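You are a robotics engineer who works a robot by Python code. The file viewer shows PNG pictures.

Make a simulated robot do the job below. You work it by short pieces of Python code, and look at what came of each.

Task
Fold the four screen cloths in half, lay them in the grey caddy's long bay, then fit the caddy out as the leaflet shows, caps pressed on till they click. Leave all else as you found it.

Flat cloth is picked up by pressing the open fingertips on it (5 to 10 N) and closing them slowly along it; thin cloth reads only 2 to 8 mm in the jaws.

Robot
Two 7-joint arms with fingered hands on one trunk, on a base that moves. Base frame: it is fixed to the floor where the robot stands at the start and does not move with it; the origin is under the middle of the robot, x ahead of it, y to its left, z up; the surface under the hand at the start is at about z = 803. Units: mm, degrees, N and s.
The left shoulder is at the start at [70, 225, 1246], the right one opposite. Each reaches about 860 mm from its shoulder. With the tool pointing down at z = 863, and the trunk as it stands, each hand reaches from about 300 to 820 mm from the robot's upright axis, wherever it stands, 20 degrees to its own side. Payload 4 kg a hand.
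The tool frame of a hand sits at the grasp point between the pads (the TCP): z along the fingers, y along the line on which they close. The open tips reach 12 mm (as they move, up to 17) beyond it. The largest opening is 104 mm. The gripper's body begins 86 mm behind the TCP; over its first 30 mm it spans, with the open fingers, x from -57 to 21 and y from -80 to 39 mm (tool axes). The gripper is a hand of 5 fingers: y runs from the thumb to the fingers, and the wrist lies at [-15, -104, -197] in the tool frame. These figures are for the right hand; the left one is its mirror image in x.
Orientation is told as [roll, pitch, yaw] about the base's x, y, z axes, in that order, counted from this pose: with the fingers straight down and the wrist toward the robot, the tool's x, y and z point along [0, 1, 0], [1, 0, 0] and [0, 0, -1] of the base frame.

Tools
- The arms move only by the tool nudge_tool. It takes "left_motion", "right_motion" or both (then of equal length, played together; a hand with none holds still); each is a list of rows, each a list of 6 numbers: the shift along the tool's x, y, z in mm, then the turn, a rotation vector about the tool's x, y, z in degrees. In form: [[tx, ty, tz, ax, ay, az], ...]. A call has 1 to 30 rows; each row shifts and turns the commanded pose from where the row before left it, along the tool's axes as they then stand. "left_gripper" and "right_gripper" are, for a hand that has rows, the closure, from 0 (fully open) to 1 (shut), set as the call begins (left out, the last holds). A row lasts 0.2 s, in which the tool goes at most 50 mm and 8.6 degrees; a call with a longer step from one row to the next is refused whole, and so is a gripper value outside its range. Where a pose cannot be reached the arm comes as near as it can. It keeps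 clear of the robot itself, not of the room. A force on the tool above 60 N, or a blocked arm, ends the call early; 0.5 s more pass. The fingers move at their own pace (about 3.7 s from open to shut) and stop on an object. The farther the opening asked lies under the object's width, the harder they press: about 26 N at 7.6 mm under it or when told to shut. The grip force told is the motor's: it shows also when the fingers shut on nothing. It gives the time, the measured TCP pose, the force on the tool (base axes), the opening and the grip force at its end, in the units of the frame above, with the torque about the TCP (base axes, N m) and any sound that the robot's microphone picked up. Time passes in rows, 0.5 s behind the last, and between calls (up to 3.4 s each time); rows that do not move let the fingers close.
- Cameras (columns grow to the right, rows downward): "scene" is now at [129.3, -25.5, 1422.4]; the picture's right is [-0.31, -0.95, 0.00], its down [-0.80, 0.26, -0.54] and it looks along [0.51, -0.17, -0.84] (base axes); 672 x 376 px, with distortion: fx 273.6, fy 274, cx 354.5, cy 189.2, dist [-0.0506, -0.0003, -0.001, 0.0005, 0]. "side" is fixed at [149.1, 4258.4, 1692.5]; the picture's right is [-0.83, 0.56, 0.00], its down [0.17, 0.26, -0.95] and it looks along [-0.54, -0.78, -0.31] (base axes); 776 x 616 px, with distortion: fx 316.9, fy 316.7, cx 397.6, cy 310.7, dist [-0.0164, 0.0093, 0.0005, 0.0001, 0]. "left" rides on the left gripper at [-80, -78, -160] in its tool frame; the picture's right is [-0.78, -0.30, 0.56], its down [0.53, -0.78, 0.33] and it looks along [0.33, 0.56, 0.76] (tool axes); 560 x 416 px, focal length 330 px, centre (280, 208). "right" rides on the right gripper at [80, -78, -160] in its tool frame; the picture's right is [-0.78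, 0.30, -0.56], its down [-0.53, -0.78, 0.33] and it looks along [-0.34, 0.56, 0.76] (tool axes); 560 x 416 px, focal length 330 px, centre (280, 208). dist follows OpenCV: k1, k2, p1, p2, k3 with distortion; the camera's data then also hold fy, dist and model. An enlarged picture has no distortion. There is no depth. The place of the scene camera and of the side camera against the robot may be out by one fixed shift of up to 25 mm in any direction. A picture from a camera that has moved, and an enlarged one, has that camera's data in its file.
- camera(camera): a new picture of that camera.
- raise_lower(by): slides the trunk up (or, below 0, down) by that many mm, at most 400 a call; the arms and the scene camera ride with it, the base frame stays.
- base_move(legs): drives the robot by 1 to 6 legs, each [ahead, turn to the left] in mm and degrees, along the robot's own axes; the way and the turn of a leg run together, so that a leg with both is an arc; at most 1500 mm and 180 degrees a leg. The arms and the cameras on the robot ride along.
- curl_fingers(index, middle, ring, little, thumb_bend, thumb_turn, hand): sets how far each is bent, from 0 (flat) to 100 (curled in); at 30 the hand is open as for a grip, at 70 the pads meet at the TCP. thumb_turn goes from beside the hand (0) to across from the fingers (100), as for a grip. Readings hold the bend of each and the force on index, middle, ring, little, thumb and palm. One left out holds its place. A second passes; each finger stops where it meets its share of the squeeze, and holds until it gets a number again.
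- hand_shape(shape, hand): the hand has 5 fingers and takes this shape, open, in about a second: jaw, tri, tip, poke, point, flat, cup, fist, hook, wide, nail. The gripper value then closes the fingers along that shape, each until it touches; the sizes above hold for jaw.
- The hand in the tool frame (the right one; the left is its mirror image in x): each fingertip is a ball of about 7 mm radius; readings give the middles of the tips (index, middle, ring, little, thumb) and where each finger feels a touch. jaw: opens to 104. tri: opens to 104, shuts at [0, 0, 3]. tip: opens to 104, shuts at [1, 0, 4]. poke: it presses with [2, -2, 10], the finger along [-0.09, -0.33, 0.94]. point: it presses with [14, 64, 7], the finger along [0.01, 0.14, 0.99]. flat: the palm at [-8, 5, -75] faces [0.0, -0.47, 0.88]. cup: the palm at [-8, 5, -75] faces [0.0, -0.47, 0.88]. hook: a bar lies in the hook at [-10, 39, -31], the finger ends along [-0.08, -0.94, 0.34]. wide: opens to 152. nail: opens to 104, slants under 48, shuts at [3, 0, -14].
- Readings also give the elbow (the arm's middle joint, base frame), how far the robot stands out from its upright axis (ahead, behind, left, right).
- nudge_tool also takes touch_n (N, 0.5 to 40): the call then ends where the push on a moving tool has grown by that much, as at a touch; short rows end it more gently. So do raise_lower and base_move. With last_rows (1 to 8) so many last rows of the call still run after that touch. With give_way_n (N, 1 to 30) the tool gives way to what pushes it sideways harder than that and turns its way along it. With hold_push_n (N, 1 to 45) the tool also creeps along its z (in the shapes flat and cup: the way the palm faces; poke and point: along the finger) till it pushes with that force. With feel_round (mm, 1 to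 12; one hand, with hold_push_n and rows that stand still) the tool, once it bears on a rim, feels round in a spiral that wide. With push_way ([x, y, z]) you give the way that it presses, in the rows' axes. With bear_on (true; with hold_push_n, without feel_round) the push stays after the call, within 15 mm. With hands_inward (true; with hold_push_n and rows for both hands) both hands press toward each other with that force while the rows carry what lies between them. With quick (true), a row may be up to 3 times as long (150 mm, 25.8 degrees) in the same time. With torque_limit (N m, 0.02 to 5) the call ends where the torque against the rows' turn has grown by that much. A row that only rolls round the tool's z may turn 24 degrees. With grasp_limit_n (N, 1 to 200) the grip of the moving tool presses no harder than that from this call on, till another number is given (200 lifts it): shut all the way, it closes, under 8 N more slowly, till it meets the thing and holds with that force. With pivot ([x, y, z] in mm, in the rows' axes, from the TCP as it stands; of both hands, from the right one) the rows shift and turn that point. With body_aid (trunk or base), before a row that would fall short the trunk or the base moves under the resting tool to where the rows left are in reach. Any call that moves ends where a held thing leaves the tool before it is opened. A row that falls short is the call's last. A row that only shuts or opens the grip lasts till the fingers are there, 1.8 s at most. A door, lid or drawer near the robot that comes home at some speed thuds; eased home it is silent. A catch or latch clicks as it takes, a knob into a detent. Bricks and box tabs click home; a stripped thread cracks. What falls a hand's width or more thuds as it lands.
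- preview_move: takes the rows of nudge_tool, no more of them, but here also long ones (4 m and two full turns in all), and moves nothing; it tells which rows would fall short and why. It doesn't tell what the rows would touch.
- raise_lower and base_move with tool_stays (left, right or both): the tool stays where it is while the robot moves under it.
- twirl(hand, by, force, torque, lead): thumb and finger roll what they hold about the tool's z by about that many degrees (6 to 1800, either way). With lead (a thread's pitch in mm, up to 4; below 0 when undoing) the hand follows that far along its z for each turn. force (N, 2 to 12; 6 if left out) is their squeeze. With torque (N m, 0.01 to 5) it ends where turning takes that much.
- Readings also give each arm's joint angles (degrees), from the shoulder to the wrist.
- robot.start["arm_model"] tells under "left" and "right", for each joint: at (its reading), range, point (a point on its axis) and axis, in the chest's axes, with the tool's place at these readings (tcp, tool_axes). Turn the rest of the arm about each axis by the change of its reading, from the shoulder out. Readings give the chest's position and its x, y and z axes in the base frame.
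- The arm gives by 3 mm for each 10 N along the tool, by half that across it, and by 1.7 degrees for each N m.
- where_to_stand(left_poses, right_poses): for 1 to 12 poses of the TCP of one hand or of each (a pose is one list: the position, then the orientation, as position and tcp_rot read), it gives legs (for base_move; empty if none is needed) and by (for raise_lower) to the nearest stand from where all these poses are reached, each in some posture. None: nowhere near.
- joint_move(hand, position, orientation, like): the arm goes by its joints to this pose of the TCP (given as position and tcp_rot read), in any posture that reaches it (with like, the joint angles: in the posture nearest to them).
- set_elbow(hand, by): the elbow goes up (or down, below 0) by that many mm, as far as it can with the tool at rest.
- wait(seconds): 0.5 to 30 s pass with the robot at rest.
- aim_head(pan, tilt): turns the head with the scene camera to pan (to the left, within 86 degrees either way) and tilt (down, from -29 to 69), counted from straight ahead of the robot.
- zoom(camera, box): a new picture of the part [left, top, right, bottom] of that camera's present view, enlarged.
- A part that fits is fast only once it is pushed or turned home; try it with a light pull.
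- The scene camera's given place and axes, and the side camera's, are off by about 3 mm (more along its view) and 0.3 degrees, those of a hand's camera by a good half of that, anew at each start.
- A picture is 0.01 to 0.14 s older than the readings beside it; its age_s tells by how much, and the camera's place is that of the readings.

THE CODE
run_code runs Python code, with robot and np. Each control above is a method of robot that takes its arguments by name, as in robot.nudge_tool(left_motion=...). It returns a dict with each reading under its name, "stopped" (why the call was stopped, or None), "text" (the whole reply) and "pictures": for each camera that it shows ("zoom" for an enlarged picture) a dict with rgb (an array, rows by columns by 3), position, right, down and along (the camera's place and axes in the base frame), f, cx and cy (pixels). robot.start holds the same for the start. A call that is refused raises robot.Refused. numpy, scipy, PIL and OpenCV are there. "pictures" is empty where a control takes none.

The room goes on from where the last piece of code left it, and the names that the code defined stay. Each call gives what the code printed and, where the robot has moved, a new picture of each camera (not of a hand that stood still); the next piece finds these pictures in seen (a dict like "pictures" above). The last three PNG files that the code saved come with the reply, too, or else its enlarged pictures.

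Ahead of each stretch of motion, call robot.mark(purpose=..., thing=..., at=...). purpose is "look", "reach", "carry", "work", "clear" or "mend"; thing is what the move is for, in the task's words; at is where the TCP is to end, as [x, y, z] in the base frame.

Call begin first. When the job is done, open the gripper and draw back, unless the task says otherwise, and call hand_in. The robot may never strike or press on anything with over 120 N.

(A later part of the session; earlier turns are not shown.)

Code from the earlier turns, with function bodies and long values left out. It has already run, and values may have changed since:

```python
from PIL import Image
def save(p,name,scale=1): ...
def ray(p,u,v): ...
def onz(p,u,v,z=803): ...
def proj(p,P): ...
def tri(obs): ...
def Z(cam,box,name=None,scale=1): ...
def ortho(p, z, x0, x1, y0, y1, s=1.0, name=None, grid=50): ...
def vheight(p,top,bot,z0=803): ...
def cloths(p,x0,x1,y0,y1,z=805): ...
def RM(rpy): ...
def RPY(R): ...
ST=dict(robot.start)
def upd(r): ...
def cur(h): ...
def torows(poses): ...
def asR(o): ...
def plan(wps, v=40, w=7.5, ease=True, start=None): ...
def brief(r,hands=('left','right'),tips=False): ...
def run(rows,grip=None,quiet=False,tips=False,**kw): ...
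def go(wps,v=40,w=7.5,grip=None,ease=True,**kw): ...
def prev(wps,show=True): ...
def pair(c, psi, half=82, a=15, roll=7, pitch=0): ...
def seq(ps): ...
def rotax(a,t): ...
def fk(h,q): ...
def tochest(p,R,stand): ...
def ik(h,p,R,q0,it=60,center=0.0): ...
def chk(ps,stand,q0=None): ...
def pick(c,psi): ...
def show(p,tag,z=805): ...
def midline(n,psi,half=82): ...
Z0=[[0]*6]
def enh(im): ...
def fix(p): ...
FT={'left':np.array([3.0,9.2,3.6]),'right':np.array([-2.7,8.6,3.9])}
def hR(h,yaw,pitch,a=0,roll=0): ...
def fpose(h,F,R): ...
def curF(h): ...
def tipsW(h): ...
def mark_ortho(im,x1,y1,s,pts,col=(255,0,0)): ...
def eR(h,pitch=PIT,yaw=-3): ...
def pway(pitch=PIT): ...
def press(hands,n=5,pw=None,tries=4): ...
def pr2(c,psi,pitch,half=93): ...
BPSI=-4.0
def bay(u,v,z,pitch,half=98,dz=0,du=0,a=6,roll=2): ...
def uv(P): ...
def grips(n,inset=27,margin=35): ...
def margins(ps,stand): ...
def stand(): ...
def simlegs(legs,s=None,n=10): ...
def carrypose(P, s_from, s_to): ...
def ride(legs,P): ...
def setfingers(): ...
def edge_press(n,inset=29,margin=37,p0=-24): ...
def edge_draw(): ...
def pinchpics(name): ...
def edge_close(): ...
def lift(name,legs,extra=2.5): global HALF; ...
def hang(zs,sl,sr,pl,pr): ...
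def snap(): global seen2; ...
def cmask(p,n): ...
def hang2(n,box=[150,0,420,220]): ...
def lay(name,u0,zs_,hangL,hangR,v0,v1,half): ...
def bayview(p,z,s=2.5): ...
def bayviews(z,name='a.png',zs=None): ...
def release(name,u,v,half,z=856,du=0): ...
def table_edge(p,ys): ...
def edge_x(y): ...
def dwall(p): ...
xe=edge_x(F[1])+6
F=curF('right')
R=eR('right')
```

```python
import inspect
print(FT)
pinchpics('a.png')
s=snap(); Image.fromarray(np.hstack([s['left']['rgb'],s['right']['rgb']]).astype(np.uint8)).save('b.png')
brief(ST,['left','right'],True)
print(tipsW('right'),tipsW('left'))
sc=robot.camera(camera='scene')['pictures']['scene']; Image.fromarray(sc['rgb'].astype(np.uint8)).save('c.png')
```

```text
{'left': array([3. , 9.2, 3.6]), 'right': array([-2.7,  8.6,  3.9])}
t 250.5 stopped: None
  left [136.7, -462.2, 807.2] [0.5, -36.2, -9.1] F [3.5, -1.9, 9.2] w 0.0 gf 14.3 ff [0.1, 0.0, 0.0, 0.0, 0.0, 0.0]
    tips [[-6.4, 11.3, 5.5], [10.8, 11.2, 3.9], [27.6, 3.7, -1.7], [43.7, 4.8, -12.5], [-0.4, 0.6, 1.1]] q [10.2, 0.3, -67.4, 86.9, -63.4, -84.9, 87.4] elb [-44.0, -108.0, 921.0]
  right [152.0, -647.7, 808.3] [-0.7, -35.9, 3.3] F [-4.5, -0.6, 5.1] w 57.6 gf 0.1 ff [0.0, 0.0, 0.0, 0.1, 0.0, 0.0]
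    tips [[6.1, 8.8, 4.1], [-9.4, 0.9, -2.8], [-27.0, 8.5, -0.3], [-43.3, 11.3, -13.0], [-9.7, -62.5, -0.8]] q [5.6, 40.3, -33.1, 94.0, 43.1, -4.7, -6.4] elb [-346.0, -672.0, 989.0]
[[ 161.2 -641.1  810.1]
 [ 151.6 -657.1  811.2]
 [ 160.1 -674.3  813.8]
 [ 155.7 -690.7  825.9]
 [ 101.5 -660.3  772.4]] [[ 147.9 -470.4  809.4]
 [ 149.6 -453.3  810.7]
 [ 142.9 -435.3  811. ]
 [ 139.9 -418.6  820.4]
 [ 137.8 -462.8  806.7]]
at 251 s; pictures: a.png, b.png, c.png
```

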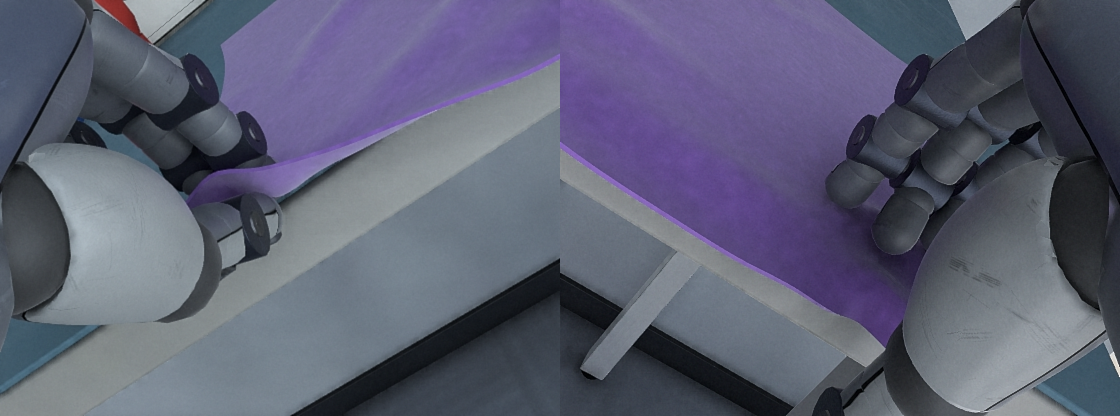

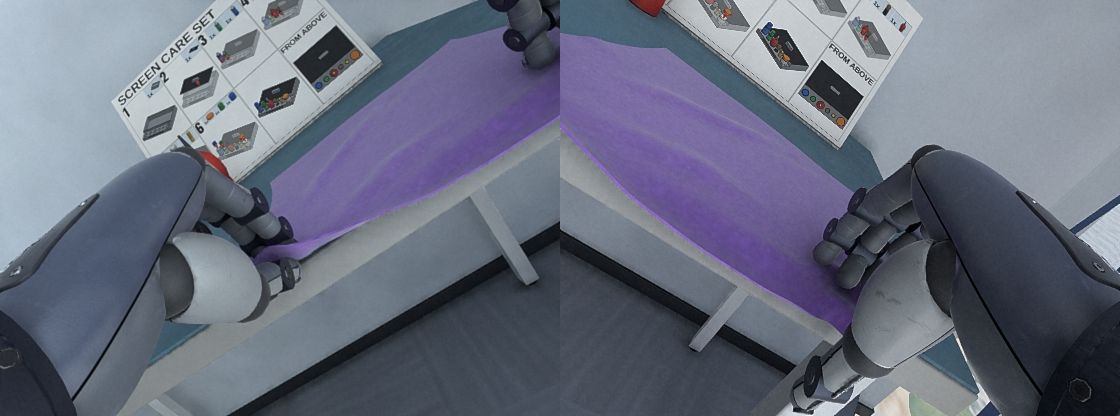

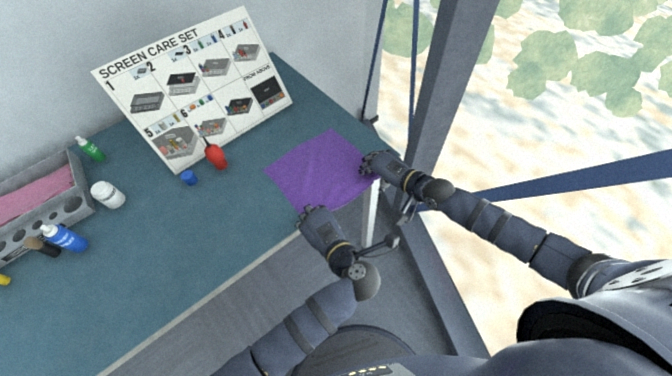

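```python
zs=Z('scene',[320,140,420,215],'a.png'); zr=Z('right',[160,220,400,400],'b.png'); zl=Z('left',[420,0,560,140],'c.png')
print(zs['rgb'].shape,zr['rgb'].shape,zs['position'],zr['position'],zl['position'])
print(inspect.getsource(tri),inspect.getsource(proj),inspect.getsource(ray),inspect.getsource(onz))
```

```text
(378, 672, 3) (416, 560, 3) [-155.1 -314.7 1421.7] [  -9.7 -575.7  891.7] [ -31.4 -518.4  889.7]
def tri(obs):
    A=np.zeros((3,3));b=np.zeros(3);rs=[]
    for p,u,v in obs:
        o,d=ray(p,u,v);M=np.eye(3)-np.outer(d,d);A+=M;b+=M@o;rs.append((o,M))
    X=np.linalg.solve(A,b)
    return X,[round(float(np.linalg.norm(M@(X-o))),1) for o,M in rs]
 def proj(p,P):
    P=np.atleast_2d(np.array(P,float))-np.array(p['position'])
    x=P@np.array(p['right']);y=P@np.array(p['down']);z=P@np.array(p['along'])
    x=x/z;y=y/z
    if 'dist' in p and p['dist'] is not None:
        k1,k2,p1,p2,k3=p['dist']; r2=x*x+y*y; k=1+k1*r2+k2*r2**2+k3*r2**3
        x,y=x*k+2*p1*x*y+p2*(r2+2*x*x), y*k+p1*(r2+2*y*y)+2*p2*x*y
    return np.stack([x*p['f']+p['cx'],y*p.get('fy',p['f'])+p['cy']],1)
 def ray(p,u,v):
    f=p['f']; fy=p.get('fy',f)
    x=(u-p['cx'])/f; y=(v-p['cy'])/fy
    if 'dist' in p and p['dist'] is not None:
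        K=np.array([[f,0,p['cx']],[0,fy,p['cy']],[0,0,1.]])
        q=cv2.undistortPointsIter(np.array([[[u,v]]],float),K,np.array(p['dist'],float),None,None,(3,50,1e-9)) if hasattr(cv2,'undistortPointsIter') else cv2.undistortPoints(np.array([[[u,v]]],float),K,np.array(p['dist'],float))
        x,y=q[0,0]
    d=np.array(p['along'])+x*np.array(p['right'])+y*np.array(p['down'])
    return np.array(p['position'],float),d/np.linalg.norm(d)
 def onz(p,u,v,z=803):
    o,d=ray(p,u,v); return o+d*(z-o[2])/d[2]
at 251 s; pictures: a.png, b.png, c.png
```

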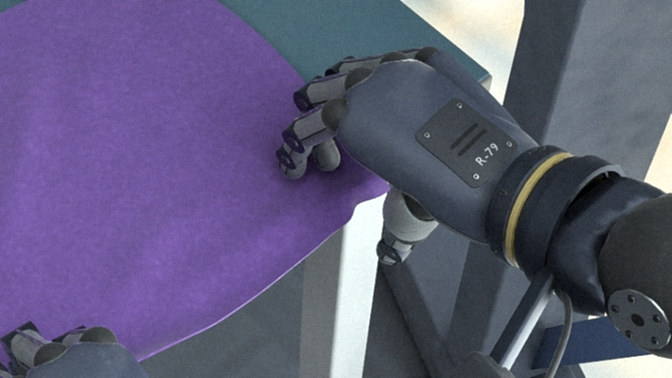

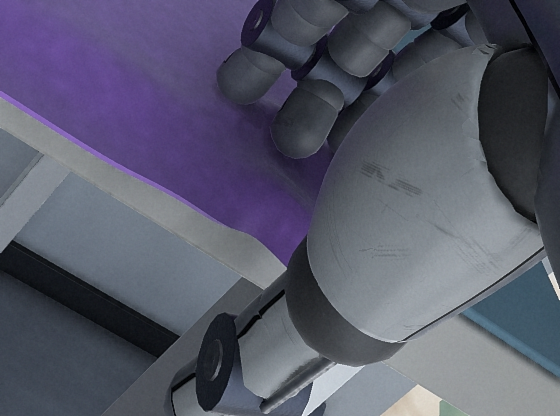

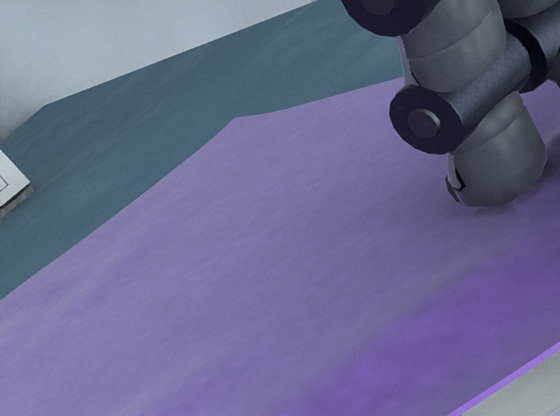

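```python
f=fix(zs)
sc_edge=np.array([(140,360),(215,322),(290,268),(330,235),(350,218),(356,206),(375,198),(388,190)],float)
from scipy.interpolate import interp1d
t=np.linspace(0,len(sc_edge)-1,400); E=interp1d(np.arange(len(sc_edge)),sc_edge,axis=0)(t)
for q in [(5,97),(80,143),(160,188),(230,225),(255,238),(285,265)]:
    best=min(((tri([(zr,*q),(f,*e)])) for e in E),key=lambda a:a[1][0])
    X=best[0]; print(q,X.round(1),best[1],'overhang',round(edge_x(X[1])-X[0],1))
print(proj(f,tipsW('right')), proj(zr,tipsW('right')))
```

```text
(5, 97) [ 117.8 -591.4  798.6] [0.1, 0.1] overhang 20.2
(80, 143) [ 117.4 -608.4  798.4] [0.1, 0.1] overhang 19.7
(160, 188) [ 117.  -627.6  799.2] [0.1, 0.1] overhang 19.1
(230, 225) [ 116.8 -644.9  800.2] [0.0, 0.0] overhang 18.4
(255, 238) [ 120.  -653.3  798.2] [0.0, 0.0] overhang 14.7
(285, 265) [ 119.5 -663.2  796.5] [0.0, 0.0] overhang 14.7
[[286.5 165.2]
 [319.5 158. ]
 [330.5 129.1]
 [357.9 103.9]
 [384.3 247.6]] [[243.5  73.3]
 [295.9 123.4]
 [348.7 130.6]
 [426.8 141.4]
 [206.  393.6]]
at 251 s; pictures: none, as the robot has not moved
```

```python
F=curF('right'); print(F)
robot.mark(purpose='mend',thing='purple screen cloth',at=[135.0,-648.0,808.0])
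r=upd(robot.curl_fingers(hand='right',thumb_bend=46)); brief(r,['right'],True); print(tipsW('right'))
T=tipsW('right')[4]
if T[0]>115 and T[2]<790:
    r=go({'right':[fpose('right',F+[-11,0,0],cur('right')[1])]},v=6,hold_push_n=6,push_way=pway(-36),tips=True)
    r=upd(robot.curl_fingers(hand='right',thumb_bend=56)); brief(r,['right'],True); print(tipsW('right'))
zs=Z('scene',[320,140,420,215],'a.png'); zr=Z('right',[160,220,400,400],'b.png')
```

```text
[ 161.4 -649.9  810.2]
t 251.7 stopped: None
  right [152.0, -647.7, 808.3] [-0.7, -35.9, 3.3] F [-4.4, -0.5, 4.7] w 33.8 gf 0.1 ff [0.0, 0.1, 0.0, 0.0, 0.0, 0.1]
    tips [[6.1, 8.8, 4.1], [-9.4, 0.9, -2.8], [-27.0, 8.5, -0.3], [-43.3, 11.3, -13.0], [-4.9, -38.4, 3.3]] q [5.6, 40.3, -33.1, 94.0, 43.1, -4.7, -6.4] elb [-346.0, -672.0, 989.0]
  > stops so far: 1
[[ 161.2 -641.1  810.1]
 [ 151.6 -657.1  811.2]
 [ 160.1 -674.3  813.8]
 [ 155.7 -690.7  825.9]
 [ 123.1 -654.3  783.2]]
t 252.9 stopped: None
  right [142.6, -647.8, 807.6] [-0.8, -36.1, 3.4] F [-1.6, -1.4, 6.8] w 35.3 gf 0.0 ff [0.0, 0.0, 0.0, 0.0, 0.0, 0.0]
    tips [[6.4, 10.5, 3.4], [-11.0, 7.2, 2.5], [-27.0, 8.5, -0.3], [-43.3, 11.3, -13.0], [-4.9, -38.4, 3.3]] q [3.9, 41.3, -32.5, 95.2, 43.0, -3.8, -6.3] elb [-355.0, -673.0, 992.0]
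  > right joints allow a turn about the tool's z of: [40.0, -270.0]
  > stops so far: 1
t 253.8 stopped: None
  right [141.8, -647.9, 808.2] [-0.8, -36.1, 3.4] F [-2.9, -1.1, 7.2] w 21.6 gf 0.0 ff [0.1, 0.0, 0.0, 0.0, 0.0, 0.0]
    tips [[6.6, 8.5, 3.5], [-10.8, 7.1, 2.8], [-27.0, 8.5, -0.3], [-43.3, 11.3, -13.0], [-3.0, -26.3, 3.2]] q [3.7, 41.3, -32.3, 95.3, 43.0, -3.9, -6.3] elb [-355.0, -672.0, 992.0]
  > stops so far: 1
[[ 150.4 -640.8  810.3]
 [ 149.7 -658.3  810.2]
 [ 149.9 -674.5  813.8]
 [ 145.5 -690.9  825.8]
 [ 122.6 -652.1  790.2]]
at 254 s; pictures: scene, right, side, a.png, b.png
```

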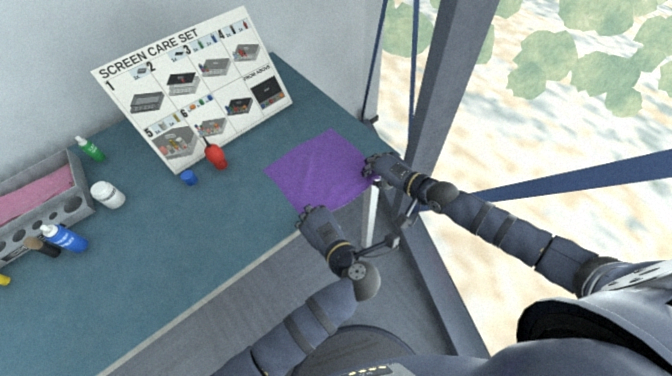

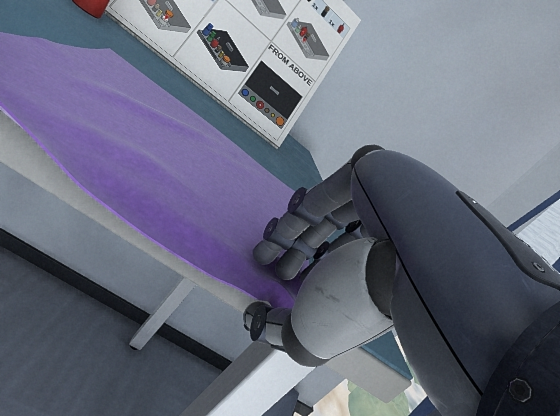

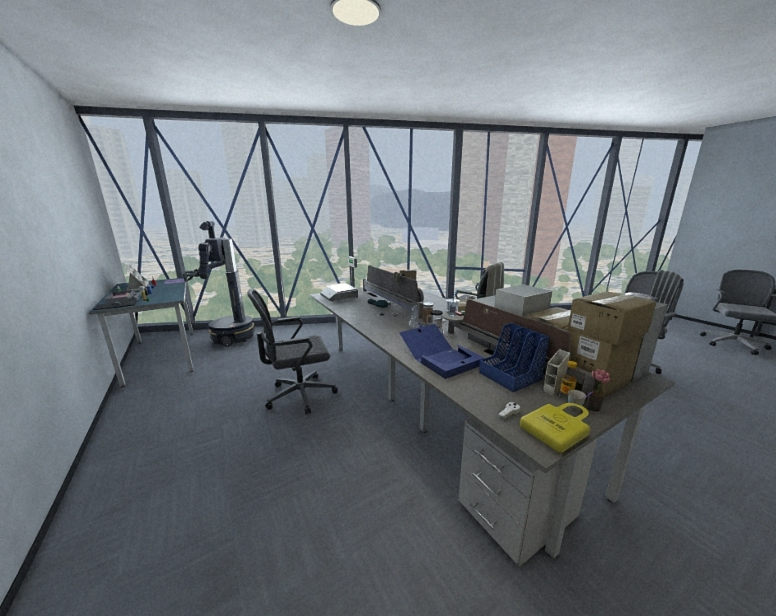

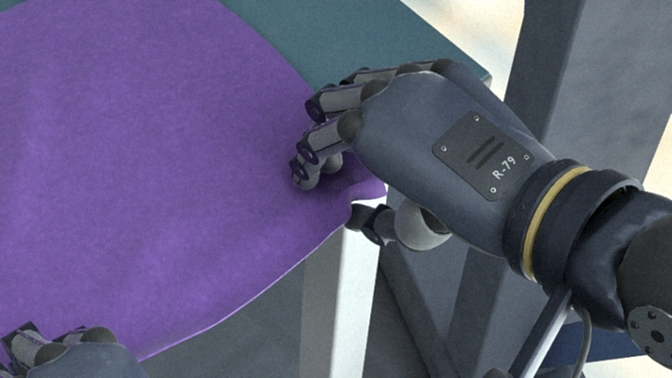

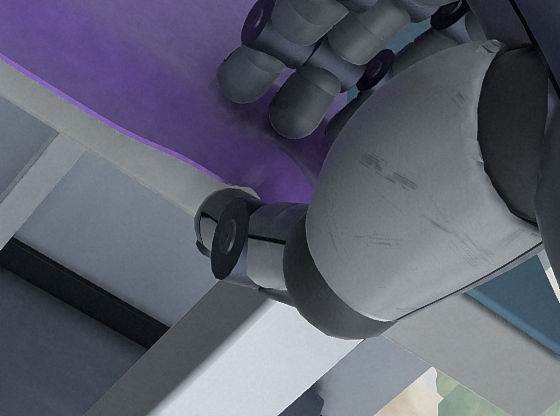

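```python
r=upd(robot.curl_fingers(hand='right',thumb_bend=60)); print(tipsW('right')[4], r['right_finger forces'])
F=curF('right')
r=go({'right':[fpose('right',[edge_x(F[1])+2,F[1]-1,F[2]],cur('right')[1])]},v=6,hold_push_n=6,push_way=pway(-33),tips=True)
print(tipsW('right'))
zs=Z('scene',[320,140,420,215],'a.png'); zr=Z('right',[160,220,400,400],'b.png')
```

```text
[ 127.1 -651.1  793.9] [0.0, 0.0, 0.0, 0.0, 0.0, 0.0]
t 256.3 stopped: stopped in row 5 (right hand): the held thing left the tool; the commanded pose is now the measured one
  right [132.3, -648.3, 808.3] [-0.7, -36.3, 3.5] F [0.7, -1.1, 1.2] w 15.8 gf 0.1 ff [0.0, 0.1, 0.0, 0.0, 0.1, 0.0]
    tips [[6.6, 8.5, 3.5], [-11.1, 10.4, 4.0], [-27.0, 8.5, -0.3], [-43.3, 11.3, -13.0], [-2.0, -20.4, 3.5]] q [2.0, 42.7, -31.8, 96.7, 43.0, -2.9, -6.0] elb [-365.0, -674.0, 995.0]
  > right joints allow a turn about the tool's z of: [40.0, -270.0]
  > stops so far: 1
  > stopped in row 5 (right hand): the held thing left the tool; the commanded pose is now the measured one
[[ 140.9 -641.2  810.4]
 [ 143.6 -658.8  811.3]
 [ 140.4 -674.8  813.8]
 [ 136.  -691.3  825.9]
 [ 118.1 -651.2  793.4]]
at 256 s; pictures: scene, right, side, a.png, b.png
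```

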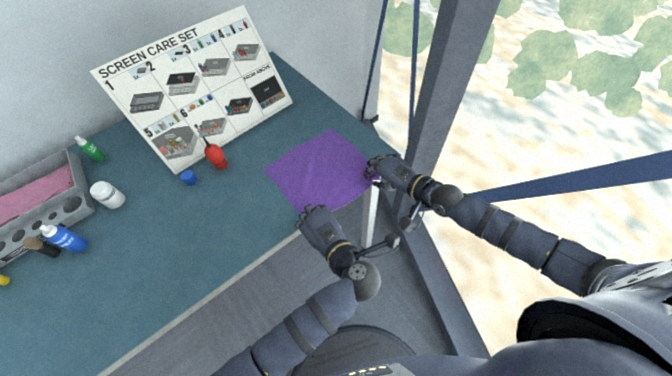

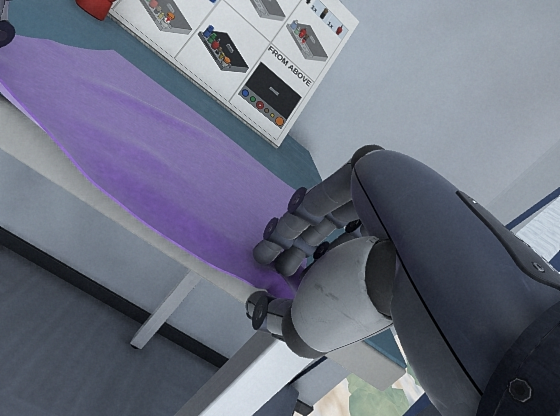

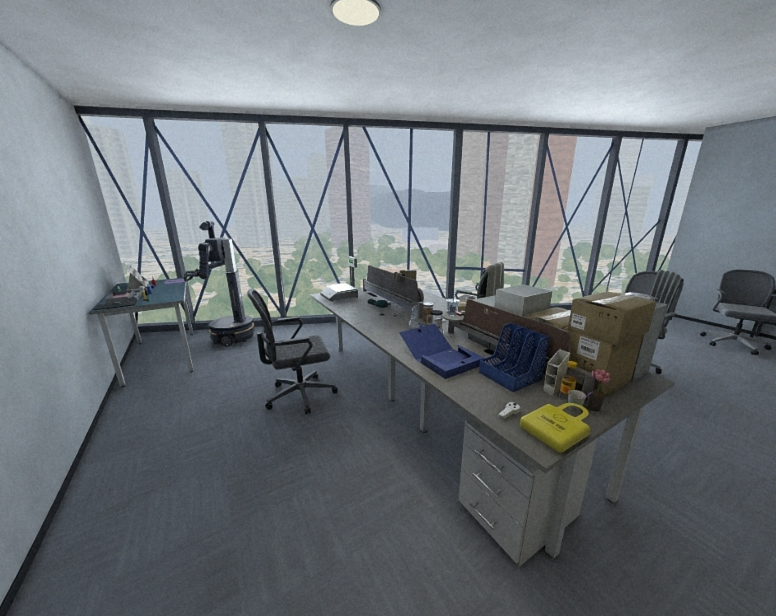

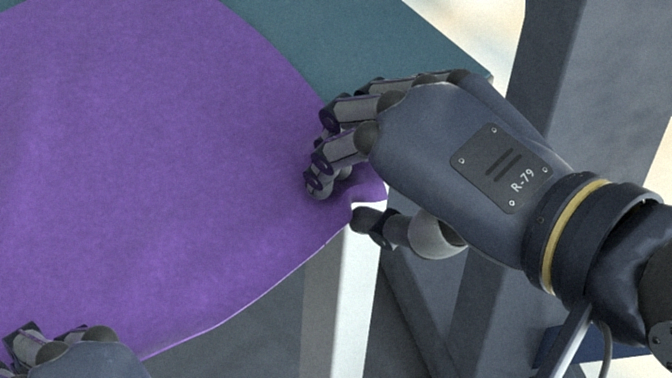

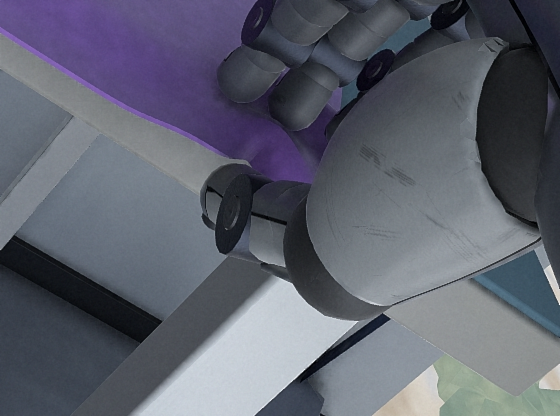

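```python
zs=Z('scene',[358,165,392,195],'a.png'); zr=Z('right',[225,260,325,335],'b.png'); zl=Z('left',[460,0,560,100],'c.png')
f=fix(zs); print(proj(f,tipsW('right')), proj(zr,tipsW('right')),proj(zl,tipsW('right')))
for P in [(135,-630,803),(134.5,-660,803),(134,-680,803),(120,-653,798)]: print(P,proj(f,P),proj(zr,P))
```

```text
[[218.4 152.6]
 [266.1  97.4]
 [328.2  58.3]
 [398.2  -5.1]
 [321.3 232.6]] [[219.5 -48.1]
 [347.9  16.1]
 [473.7  90.6]
 [661.  116.5]
 [194.7 237.7]] [[ 597.5  229.3]
 [ 717.5  120.4]
 [ 876.1   -6.3]
 [1039.4 -237.8]
 [ 940.2  282.8]]
(135, -630, 803) [[199.9 217.5]] [[ 91.2 -26.5]]
(134.5, -660, 803) [[297.8 140.8]] [[313.5 120. ]]
(134, -680, 803) [[362.   91.4]] [[452.  212.2]]
(120, -653, 798) [[321.8 211. ]] [[236.5 204.6]]
at 256 s; pictures: a.png, b.png, c.png
```

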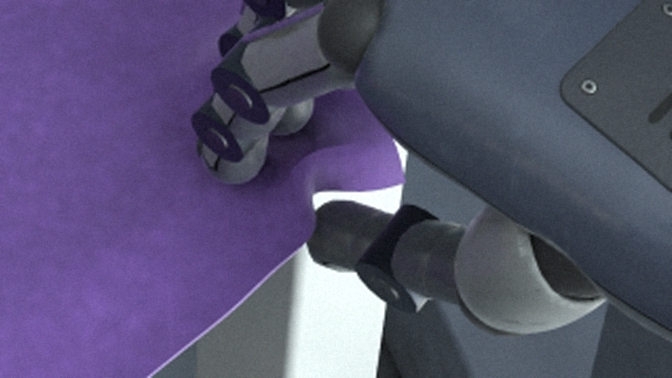

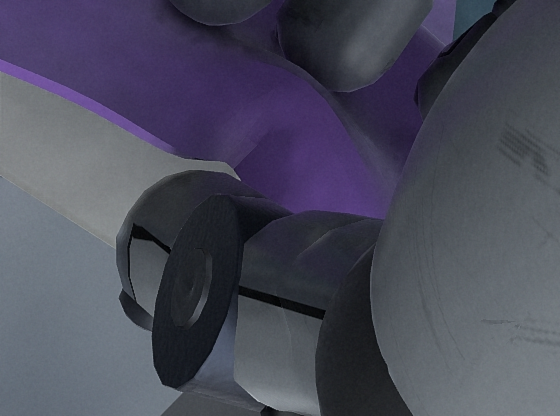

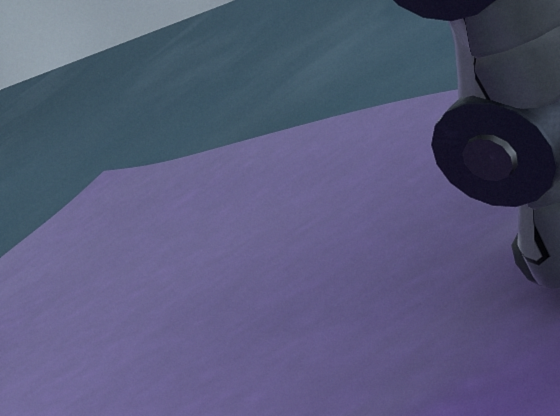

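```python
F=curF('right')
W={'right':[fpose('right',[edge_x(F[1])+3,F[1],F[2]-0.8],eR('right',-46))]}
prev(W)
r=go(W,v=6,w=2.5,tips=True); print(tipsW('right'))
zs=Z('scene',[358,165,392,195],'a.png'); zr=Z('right',[225,260,325,335],'b.png')
```

```text
every row is in reach
right fingertips at the last pose, as now bent (base frame): [[137.0, -642.0, 808.0], [140.0, -658.0, 808.0], [136.0, -675.0, 812.0], [129.0, -691.0, 823.0], [117.0, -651.0, 788.0]]
t 257.8 stopped: None
  right [128.5, -648.1, 805.6] [-2.2, -45.7, 4.2] F [1.1, -0.9, 3.5] w 16.2 gf 0.1 ff [0.1, 0.0, 0.0, 0.0, 0.1, 0.0]
    tips [[6.6, 8.5, 3.5], [-10.7, 11.1, 5.4], [-27.0, 8.5, -0.3], [-43.3, 11.3, -13.0], [-2.0, -20.4, 3.5]] q [1.8, 43.5, -37.0, 91.6, 41.7, 14.3, -5.3] elb [-367.0, -676.0, 998.0]
  > right joints allow a turn about the tool's z of: [40.0, -250.0]
  > stops so far: 1
[[ 136.6 -641.   809.1]
 [ 140.6 -658.1  810.1]
 [ 135.4 -674.6  812.6]
 [ 129.  -690.9  823.9]
 [ 116.9 -651.1  788.6]]
at 258 s; pictures: scene, right, side, a.png, b.png
```

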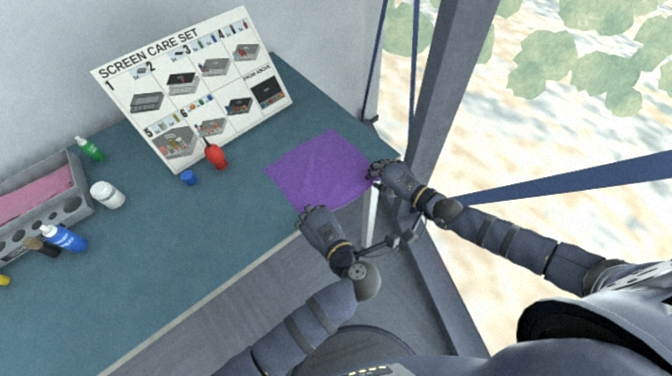

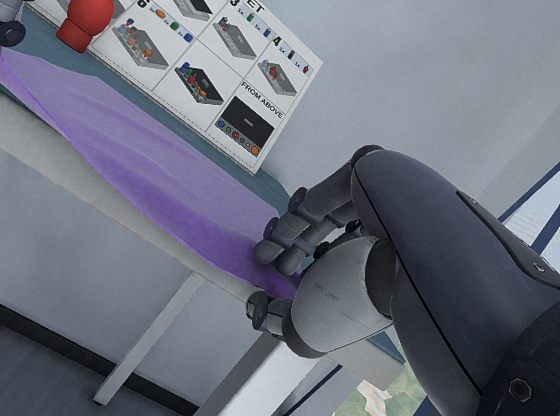

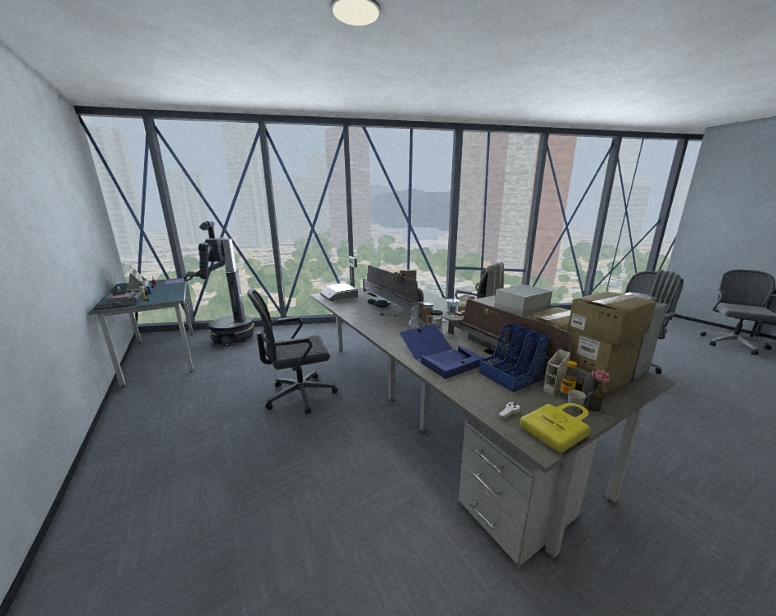

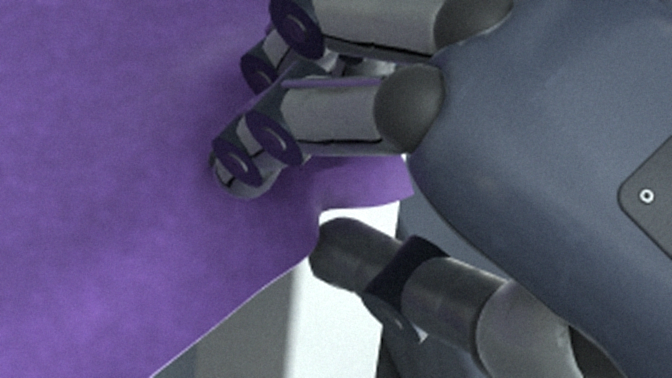

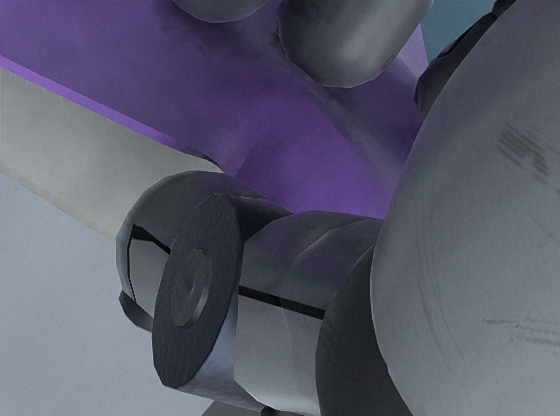

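```python
r=upd(robot.curl_fingers(hand='right',thumb_bend=72)); brief(r,['right'],True); print(tipsW('right'))
zs=Z('scene',[358,165,392,195],'a.png'); zr=Z('right',[200,230,340,335],'b.png')
```

```text
t 258.8 stopped: None
  right [128.2, -647.9, 805.5] [-2.2, -45.7, 4.2] F [0.8, -0.9, 3.5] w 2.5 gf 0.0 ff [0.0, 0.0, 0.0, 0.1, 0.0, 0.0]
    tips [[6.6, 9.9, 4.7], [-10.7, 11.1, 5.4], [-27.0, 8.5, -0.3], [-43.3, 11.3, -13.0], [-1.4, -6.5, 2.5]] q [1.8, 43.5, -37.0, 91.6, 41.7, 14.3, -5.3] elb [-367.9, -676.0, 998.0]
  > stops so far: 1
[[ 138.2 -640.7  809.1]
 [ 140.3 -657.9  810. ]
 [ 135.1 -674.4  812.5]
 [ 128.7 -690.7  823.8]
 [ 125.5 -649.6  799.1]]
at 259 s; pictures: scene, right, side, a.png, b.png
```

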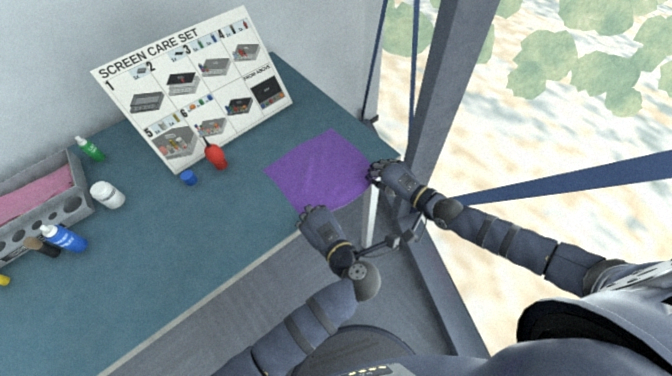

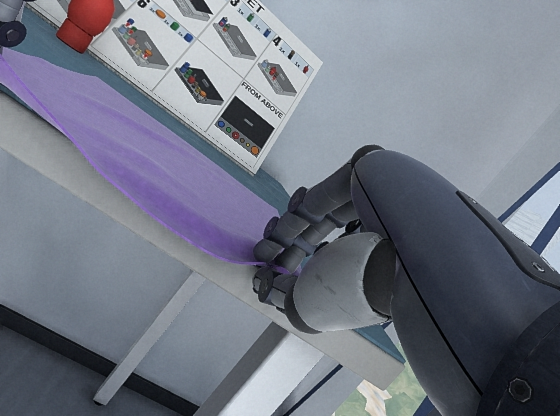

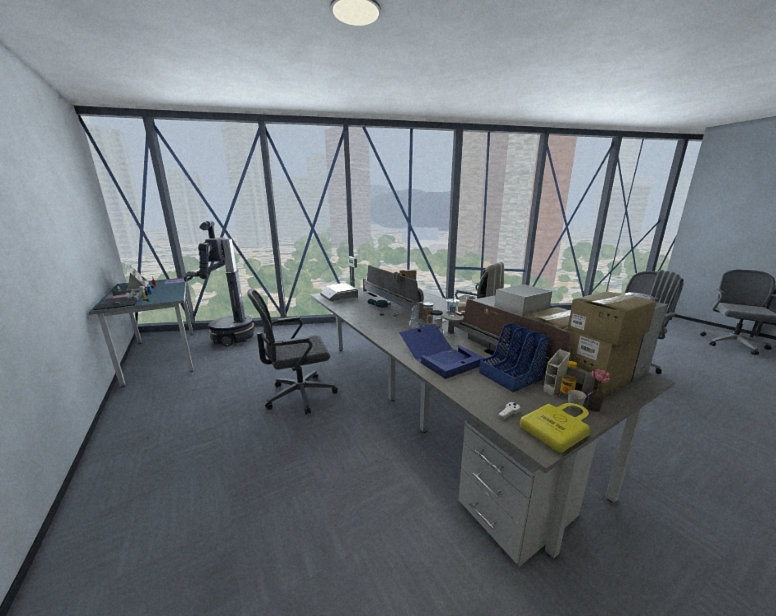

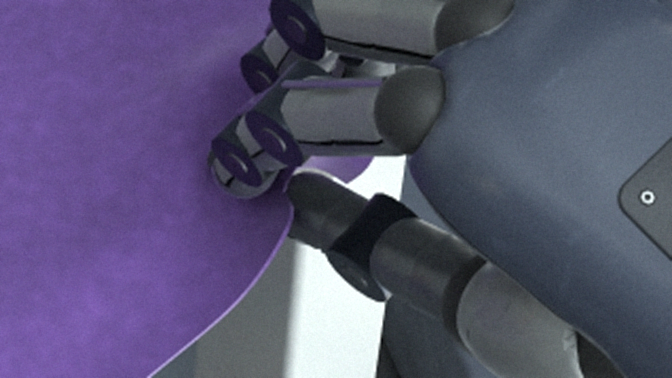

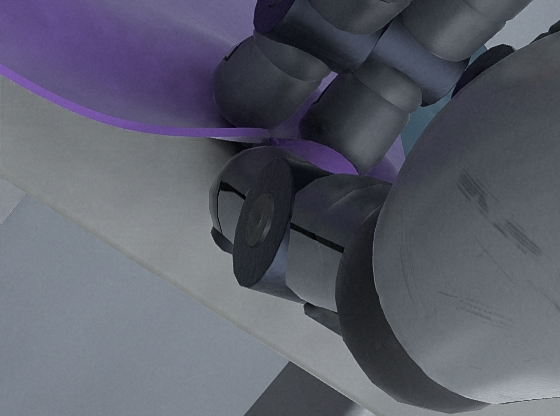

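```python
f=fix(zs)
sc_edge=np.array([(150,376),(215,325),(255,280),(280,240),(290,208),(287,188),(298,170),(320,168),(345,182),(368,168)],float)
t=np.linspace(0,len(sc_edge)-1,600); E=interp1d(np.arange(len(sc_edge)),sc_edge,axis=0)(t)
p,R=cur('right')
for q in [(5,72),(80,112),(150,130),(210,133),(262,135),(280,145),(320,162),(355,175)]:
    best=min(((tri([(zr,*q),(f,*e)])) for e in E),key=lambda a:a[1][0])
    X=best[0]; print(q,X.round(1),best[1],'tool',(R.T@(X-p)).round(1))
print(proj(f,tipsW('right')), proj(zr,tipsW('right')))
```

```text
(5, 72) [ 115.9 -605.4  797.6] [0.0, 0.0] tool [ 43.2 -12.1  -2.7]
(80, 112) [ 115.4 -616.5  798.7] [0.0, 0.0] tool [ 32.1 -12.2  -4. ]
(150, 130) [ 115.7 -625.6  801.7] [0.0, 0.0] tool [ 22.9 -10.3  -6. ]
(210, 133) [ 116.4 -632.7  805.6] [0.0, 0.0] tool [15.7 -7.3 -8.3]
(262, 135) [ 118.9 -639.7  808.6] [0.0, 0.0] tool [ 8.5 -3.8 -8.7]
(280, 145) [ 121.6 -643.8  808. ] [0.0, 0.0] tool [ 4.3 -2.6 -6.4]
(320, 162) [ 126.6 -652.5  807.7] [0.0, 0.0] tool [-4.6  0.2 -2.7]
(355, 175) [ 119.1 -654.6  811.2] [0.0, 0.0] tool [ -6.4  -2.6 -10.6]
[[225.6 165.3]
 [274.2 112.8]
 [343.9  77.5]
 [420.3  21.9]
 [293.3 202.6]] [[254.4  80.3]
 [341.5 128.9]
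 [437.2 185.4]
 [571.  203.8]
 [269.4 198.9]]
at 259 s; pictures: none, as the robot has not moved
```

```python
r=run({'right':Z0*2},grip=1.0,grasp_limit_n=14,tips=True); pinchpics('a.png'); zr=Z('right',[200,230,340,335],'b.png'); zs=Z('scene',[358,165,392,195],'c.png')
```

```text
t 259.7 stopped: None
  right [128.2, -647.5, 807.0] [-2.3, -45.9, 4.3] F [-0.7, -1.1, 5.6] w 0.0 gf 13.9 ff [0.0, 0.0, 0.0, 0.0, 0.0, 0.1]
    tips [[7.5, 4.1, 5.5], [-12.6, 9.0, 6.4], [-26.3, 0.2, 0.1], [-43.0, 2.7, -13.4], [-1.8, -7.4, 4.7]] q [1.8, 43.5, -36.9, 91.8, 41.7, 14.4, -5.3] elb [-367.9, -676.0, 998.0]
  > right joints allow a turn about the tool's z of: [40.0, -250.0]
  > stops so far: 1
at 260 s; pictures: scene, side, a.png, b.png, c.png
```

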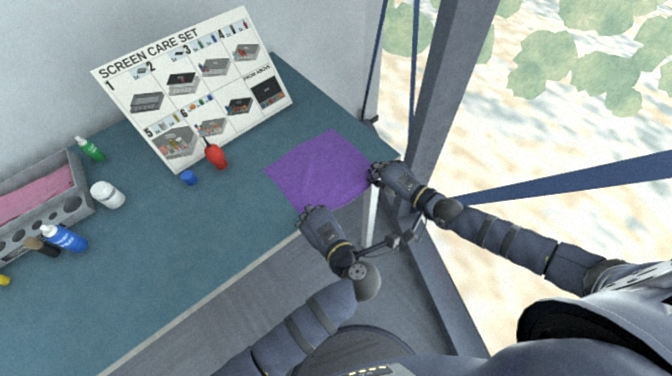

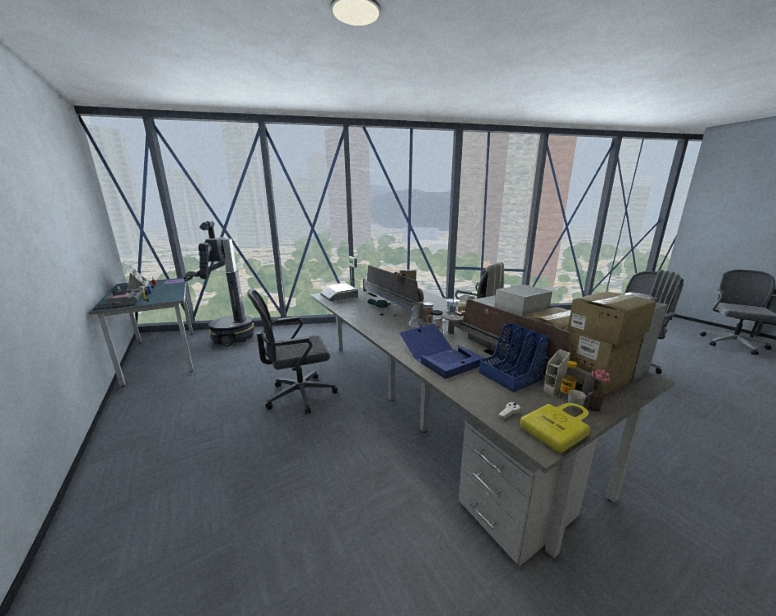

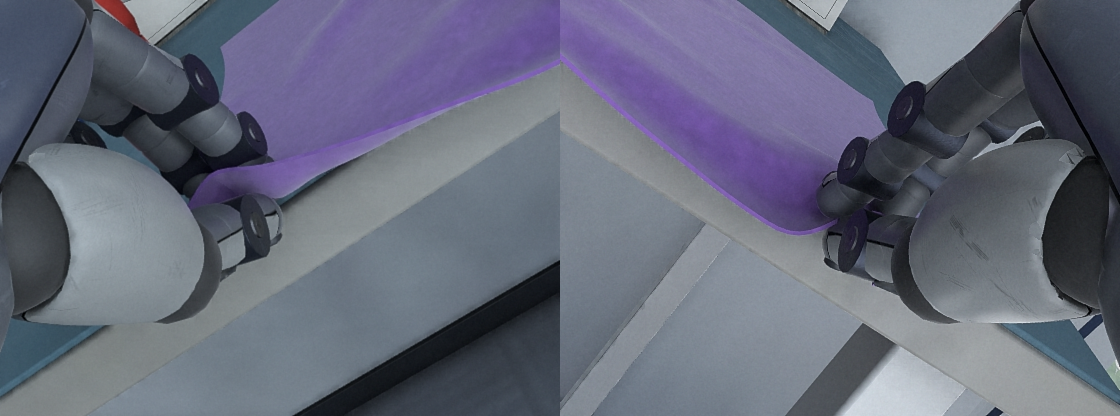

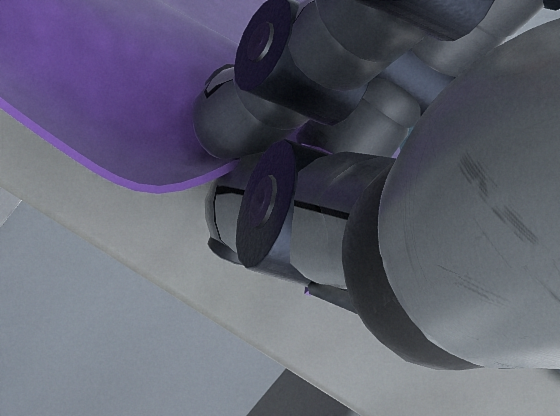

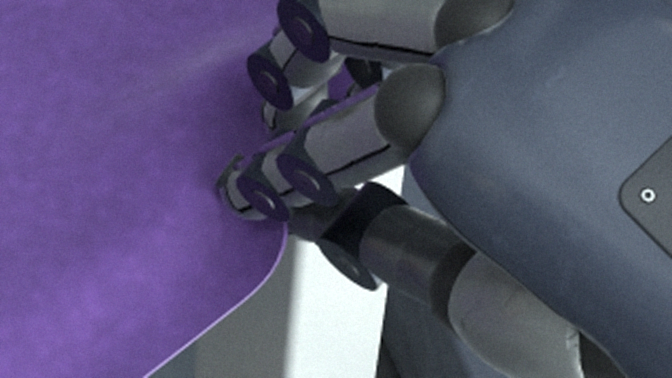

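```python
print(stand(),ST['chest position'],ST['trunk travel left (down, up)'],ST['stands out'],BPSI)
```

```text
[-258.4 -235.5  -25.9] [-258.4, -235.5, 1244.7] [-740.0, 200.0] [560.0, 270.0, 310.0, 520.0] -4.0
at 260 s; pictures: none, as the robot has not moved
```

```python
from scipy.optimize import least_squares
s0=stand()
def solve2(target,a1):
    r=least_squares(lambda x: (simlegs([[x[0],a1],[x[1],x[2]]],s0)[-1]-target)*[1,1,5],[200,200,-30]); return [[float(r.x[0]),float(a1)],[float(r.x[1]),float(r.x[2])]],r.cost
for tg in [(78,-45,6),(78,-60,8)]:
  for a1 in (60,66,72,80):
    print(tg,a1,solve2(np.array(tg,float),a1))
pl,pr=cur('left')[0],cur('right')[0]; c=(pl+pr)/2; half=np.linalg.norm((pl-pr)[:2])/2; print(c,half)
for st in [(81,-20,3),(78,-45,6),(78,-60,8)]:
    print(st,margins([bay(15,0,1150,-12,95),bay(53,0,1060,-12,95),bay(-75,0,940,-6,95),bay(20,0,858,6,95)],(*st,1245)))
```

```text
(78, -45, 6) 60 ([[-242.53973620698233, 60.0], [610.0948794688719, -28.062717349505892]], np.float64(1.2915625170731016e-26))
(78, -45, 6) 66 ([[-167.9017775706444, 66.0], [544.753413541348, -34.062717349505895]], np.float64(4.0389678347315804e-27))
(78, -45, 6) 72 ([[-91.40972393615431, 72.0], [477.72143049183734, -40.06271734950592]], np.float64(2.666389302692281e-26))
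(78, -45, 6) 80 ([[13.54491292725226, 80.0], [385.6785969660683, -48.062717349505895]], np.float64(1.4152164639664952e-27))
(78, -60, 8) 60 ([[-154.5146333633662, 60.0], [522.6145173113769, -26.06271734950591]], np.float64(3.748667021610248e-26))
(78, -60, 8) 66 ([[-84.35769776541323, 66.0], [460.9836596056075, -32.06271734950589]], np.float64(4.433398287342086e-28))
(78, -60, 8) 72 ([[-12.597278726640686, 72.0], [397.89541037168766, -38.062717349505895]], np.float64(4.1127069233914766e-23))
(78, -60, 8) 80 ([[85.64752263602074, 80.0], [311.4807937535061, -46.06271734950591]], np.float64(1.8105935496632663e-26))
[ 132.6 -555.2  807.5] 92.40244856063069
(81, -20, 3) l 32(j6) 47(j6) 39(j4) 47(j2) elb[ 327.  345. -170.] wr[ 610.  218. -181.] | r 23(j6) 37(j2) 30(j6) 32(j2) elb[ 366. -258. -144.] wr[ 579.  -35. -181.]
(78, -45, 6) l 34(j6) 48(j2) 43(j4) 43(j2) elb[ 338.  327. -164.] wr[ 626.  210. -181.] | r 22(j6) 36(j6) 29(j6) 32(j2) elb[ 366. -261. -143.] wr[ 582.  -41. -181.]
(78, -60, 8) l 35(j6) 46(j2) 45(j4) 41(j2) elb[ 346.  314. -160.] wr[ 635.  203. -181.] | r 21(j6) 35(j6) 28(j6) 33(j2) elb[ 365. -266. -143.] wr[ 582.  -47. -181.]
at 260 s; pictures: none, as the robot has not moved
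```

```python
tg=np.array([78,-60,8.])
r_=least_squares(lambda x: (simlegs([[0,x[0]],[x[1],-3],[90,x[2]]],s0)[-1]-tg)*[1,1,5],[58,300,-20]); LEGS=[[0.0,float(r_.x[0])],[float(r_.x[1]),-3.0],[90.0,float(r_.x[2])]]; print(LEGS)
HALF=half+2.5; s1=simlegs(LEGS)[-1]
P=carrypose(bay(-20,0,1175,-12,HALF),stand(),s1); e=(P['left'][0]+P['right'][0])/2; psi1=BPSI+stand()[2]-s1[2]; print(e,psi1)
WA=seq([pr2([c[0]+2,c[1],828],-3,-39,half),pr2([c[0]+28,c[1],880],-3,-31,half+1)])
WB=seq([pr2([c[0]+105,c[1],965],-3,-22,HALF),pr2([c[0]+175,c[1]+0.15*(e[1]-c[1]),1060],-3+0.2*(psi1+3),-14,HALF),P])
t=prev({h:WA[h]+WB[h] for h in WA},False)['text']; print(t)
if 'every row' in t:
    robot.mark(purpose='carry',thing='purple screen cloth',at=[float(x) for x in e])
    r=go(WA,v=22,tips=True); pinchpics('a.png')
```

```text
[[0.0, 57.7817332739103], [291.43097020700475, -3.0], [90.0, -20.844450623416186]]
[ 355.  -456.1 1175. ] -37.93728265049411
every row is in reach
left fingertips at the last pose, as now bent (base frame): [[419.0, -394.0, 1171.0], [430.0, -381.0, 1171.0], [435.0, -364.0, 1175.0], [446.0, -352.0, 1186.0], [415.0, -381.0, 1171.0]]
right fingertips at the last pose, as now bent (base frame): [[306.0, -529.0, 1169.0], [302.0, -547.0, 1168.0], [285.0, -556.0, 1172.0], [276.0, -569.0, 1185.0], [295.0, -531.0, 1167.0]]
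t 261.6 stopped: None
  left [165.8, -462.1, 878.8] [0.3, -30.7, -9.9] F [-1.4, -0.7, 1.2] w 0.0 gf 14.1 ff [0.0, 0.0, 0.0, 0.0, 0.0, 0.1]
    tips [[-6.4, 11.3, 5.5], [11.4, 8.9, 3.5], [27.6, 3.7, -1.7], [43.7, 4.8, -12.5], [-0.1, -0.7, 1.9]] q [13.6, 1.0, -61.2, 101.1, -53.1, -87.8, 70.9] elb [-23.0, -113.0, 926.0]
  right [156.2, -649.3, 877.6] [-0.5, -30.4, 3.8] F [0.9, 0.1, -0.6] w 0.0 gf 14.0 ff [0.0, 0.0, 0.1, 0.0, 0.1, 0.1]
    tips [[8.3, 1.4, 4.0], [-10.4, 9.1, 4.6], [-26.3, 0.2, 0.1], [-41.9, 2.6, -12.6], [-1.9, -3.8, 2.9]] q [6.2, 40.6, -23.8, 106.4, 41.2, -25.9, -2.3] elb [-343.0, -677.0, 992.0]
  > left joints allow a turn about the tool's z of: [300.0, -20.0]
  > right joints allow a turn about the tool's z of: [50.0, -20.0]
  > stops so far: 1
at 262 s; pictures: scene, right, left, side, a.png
```

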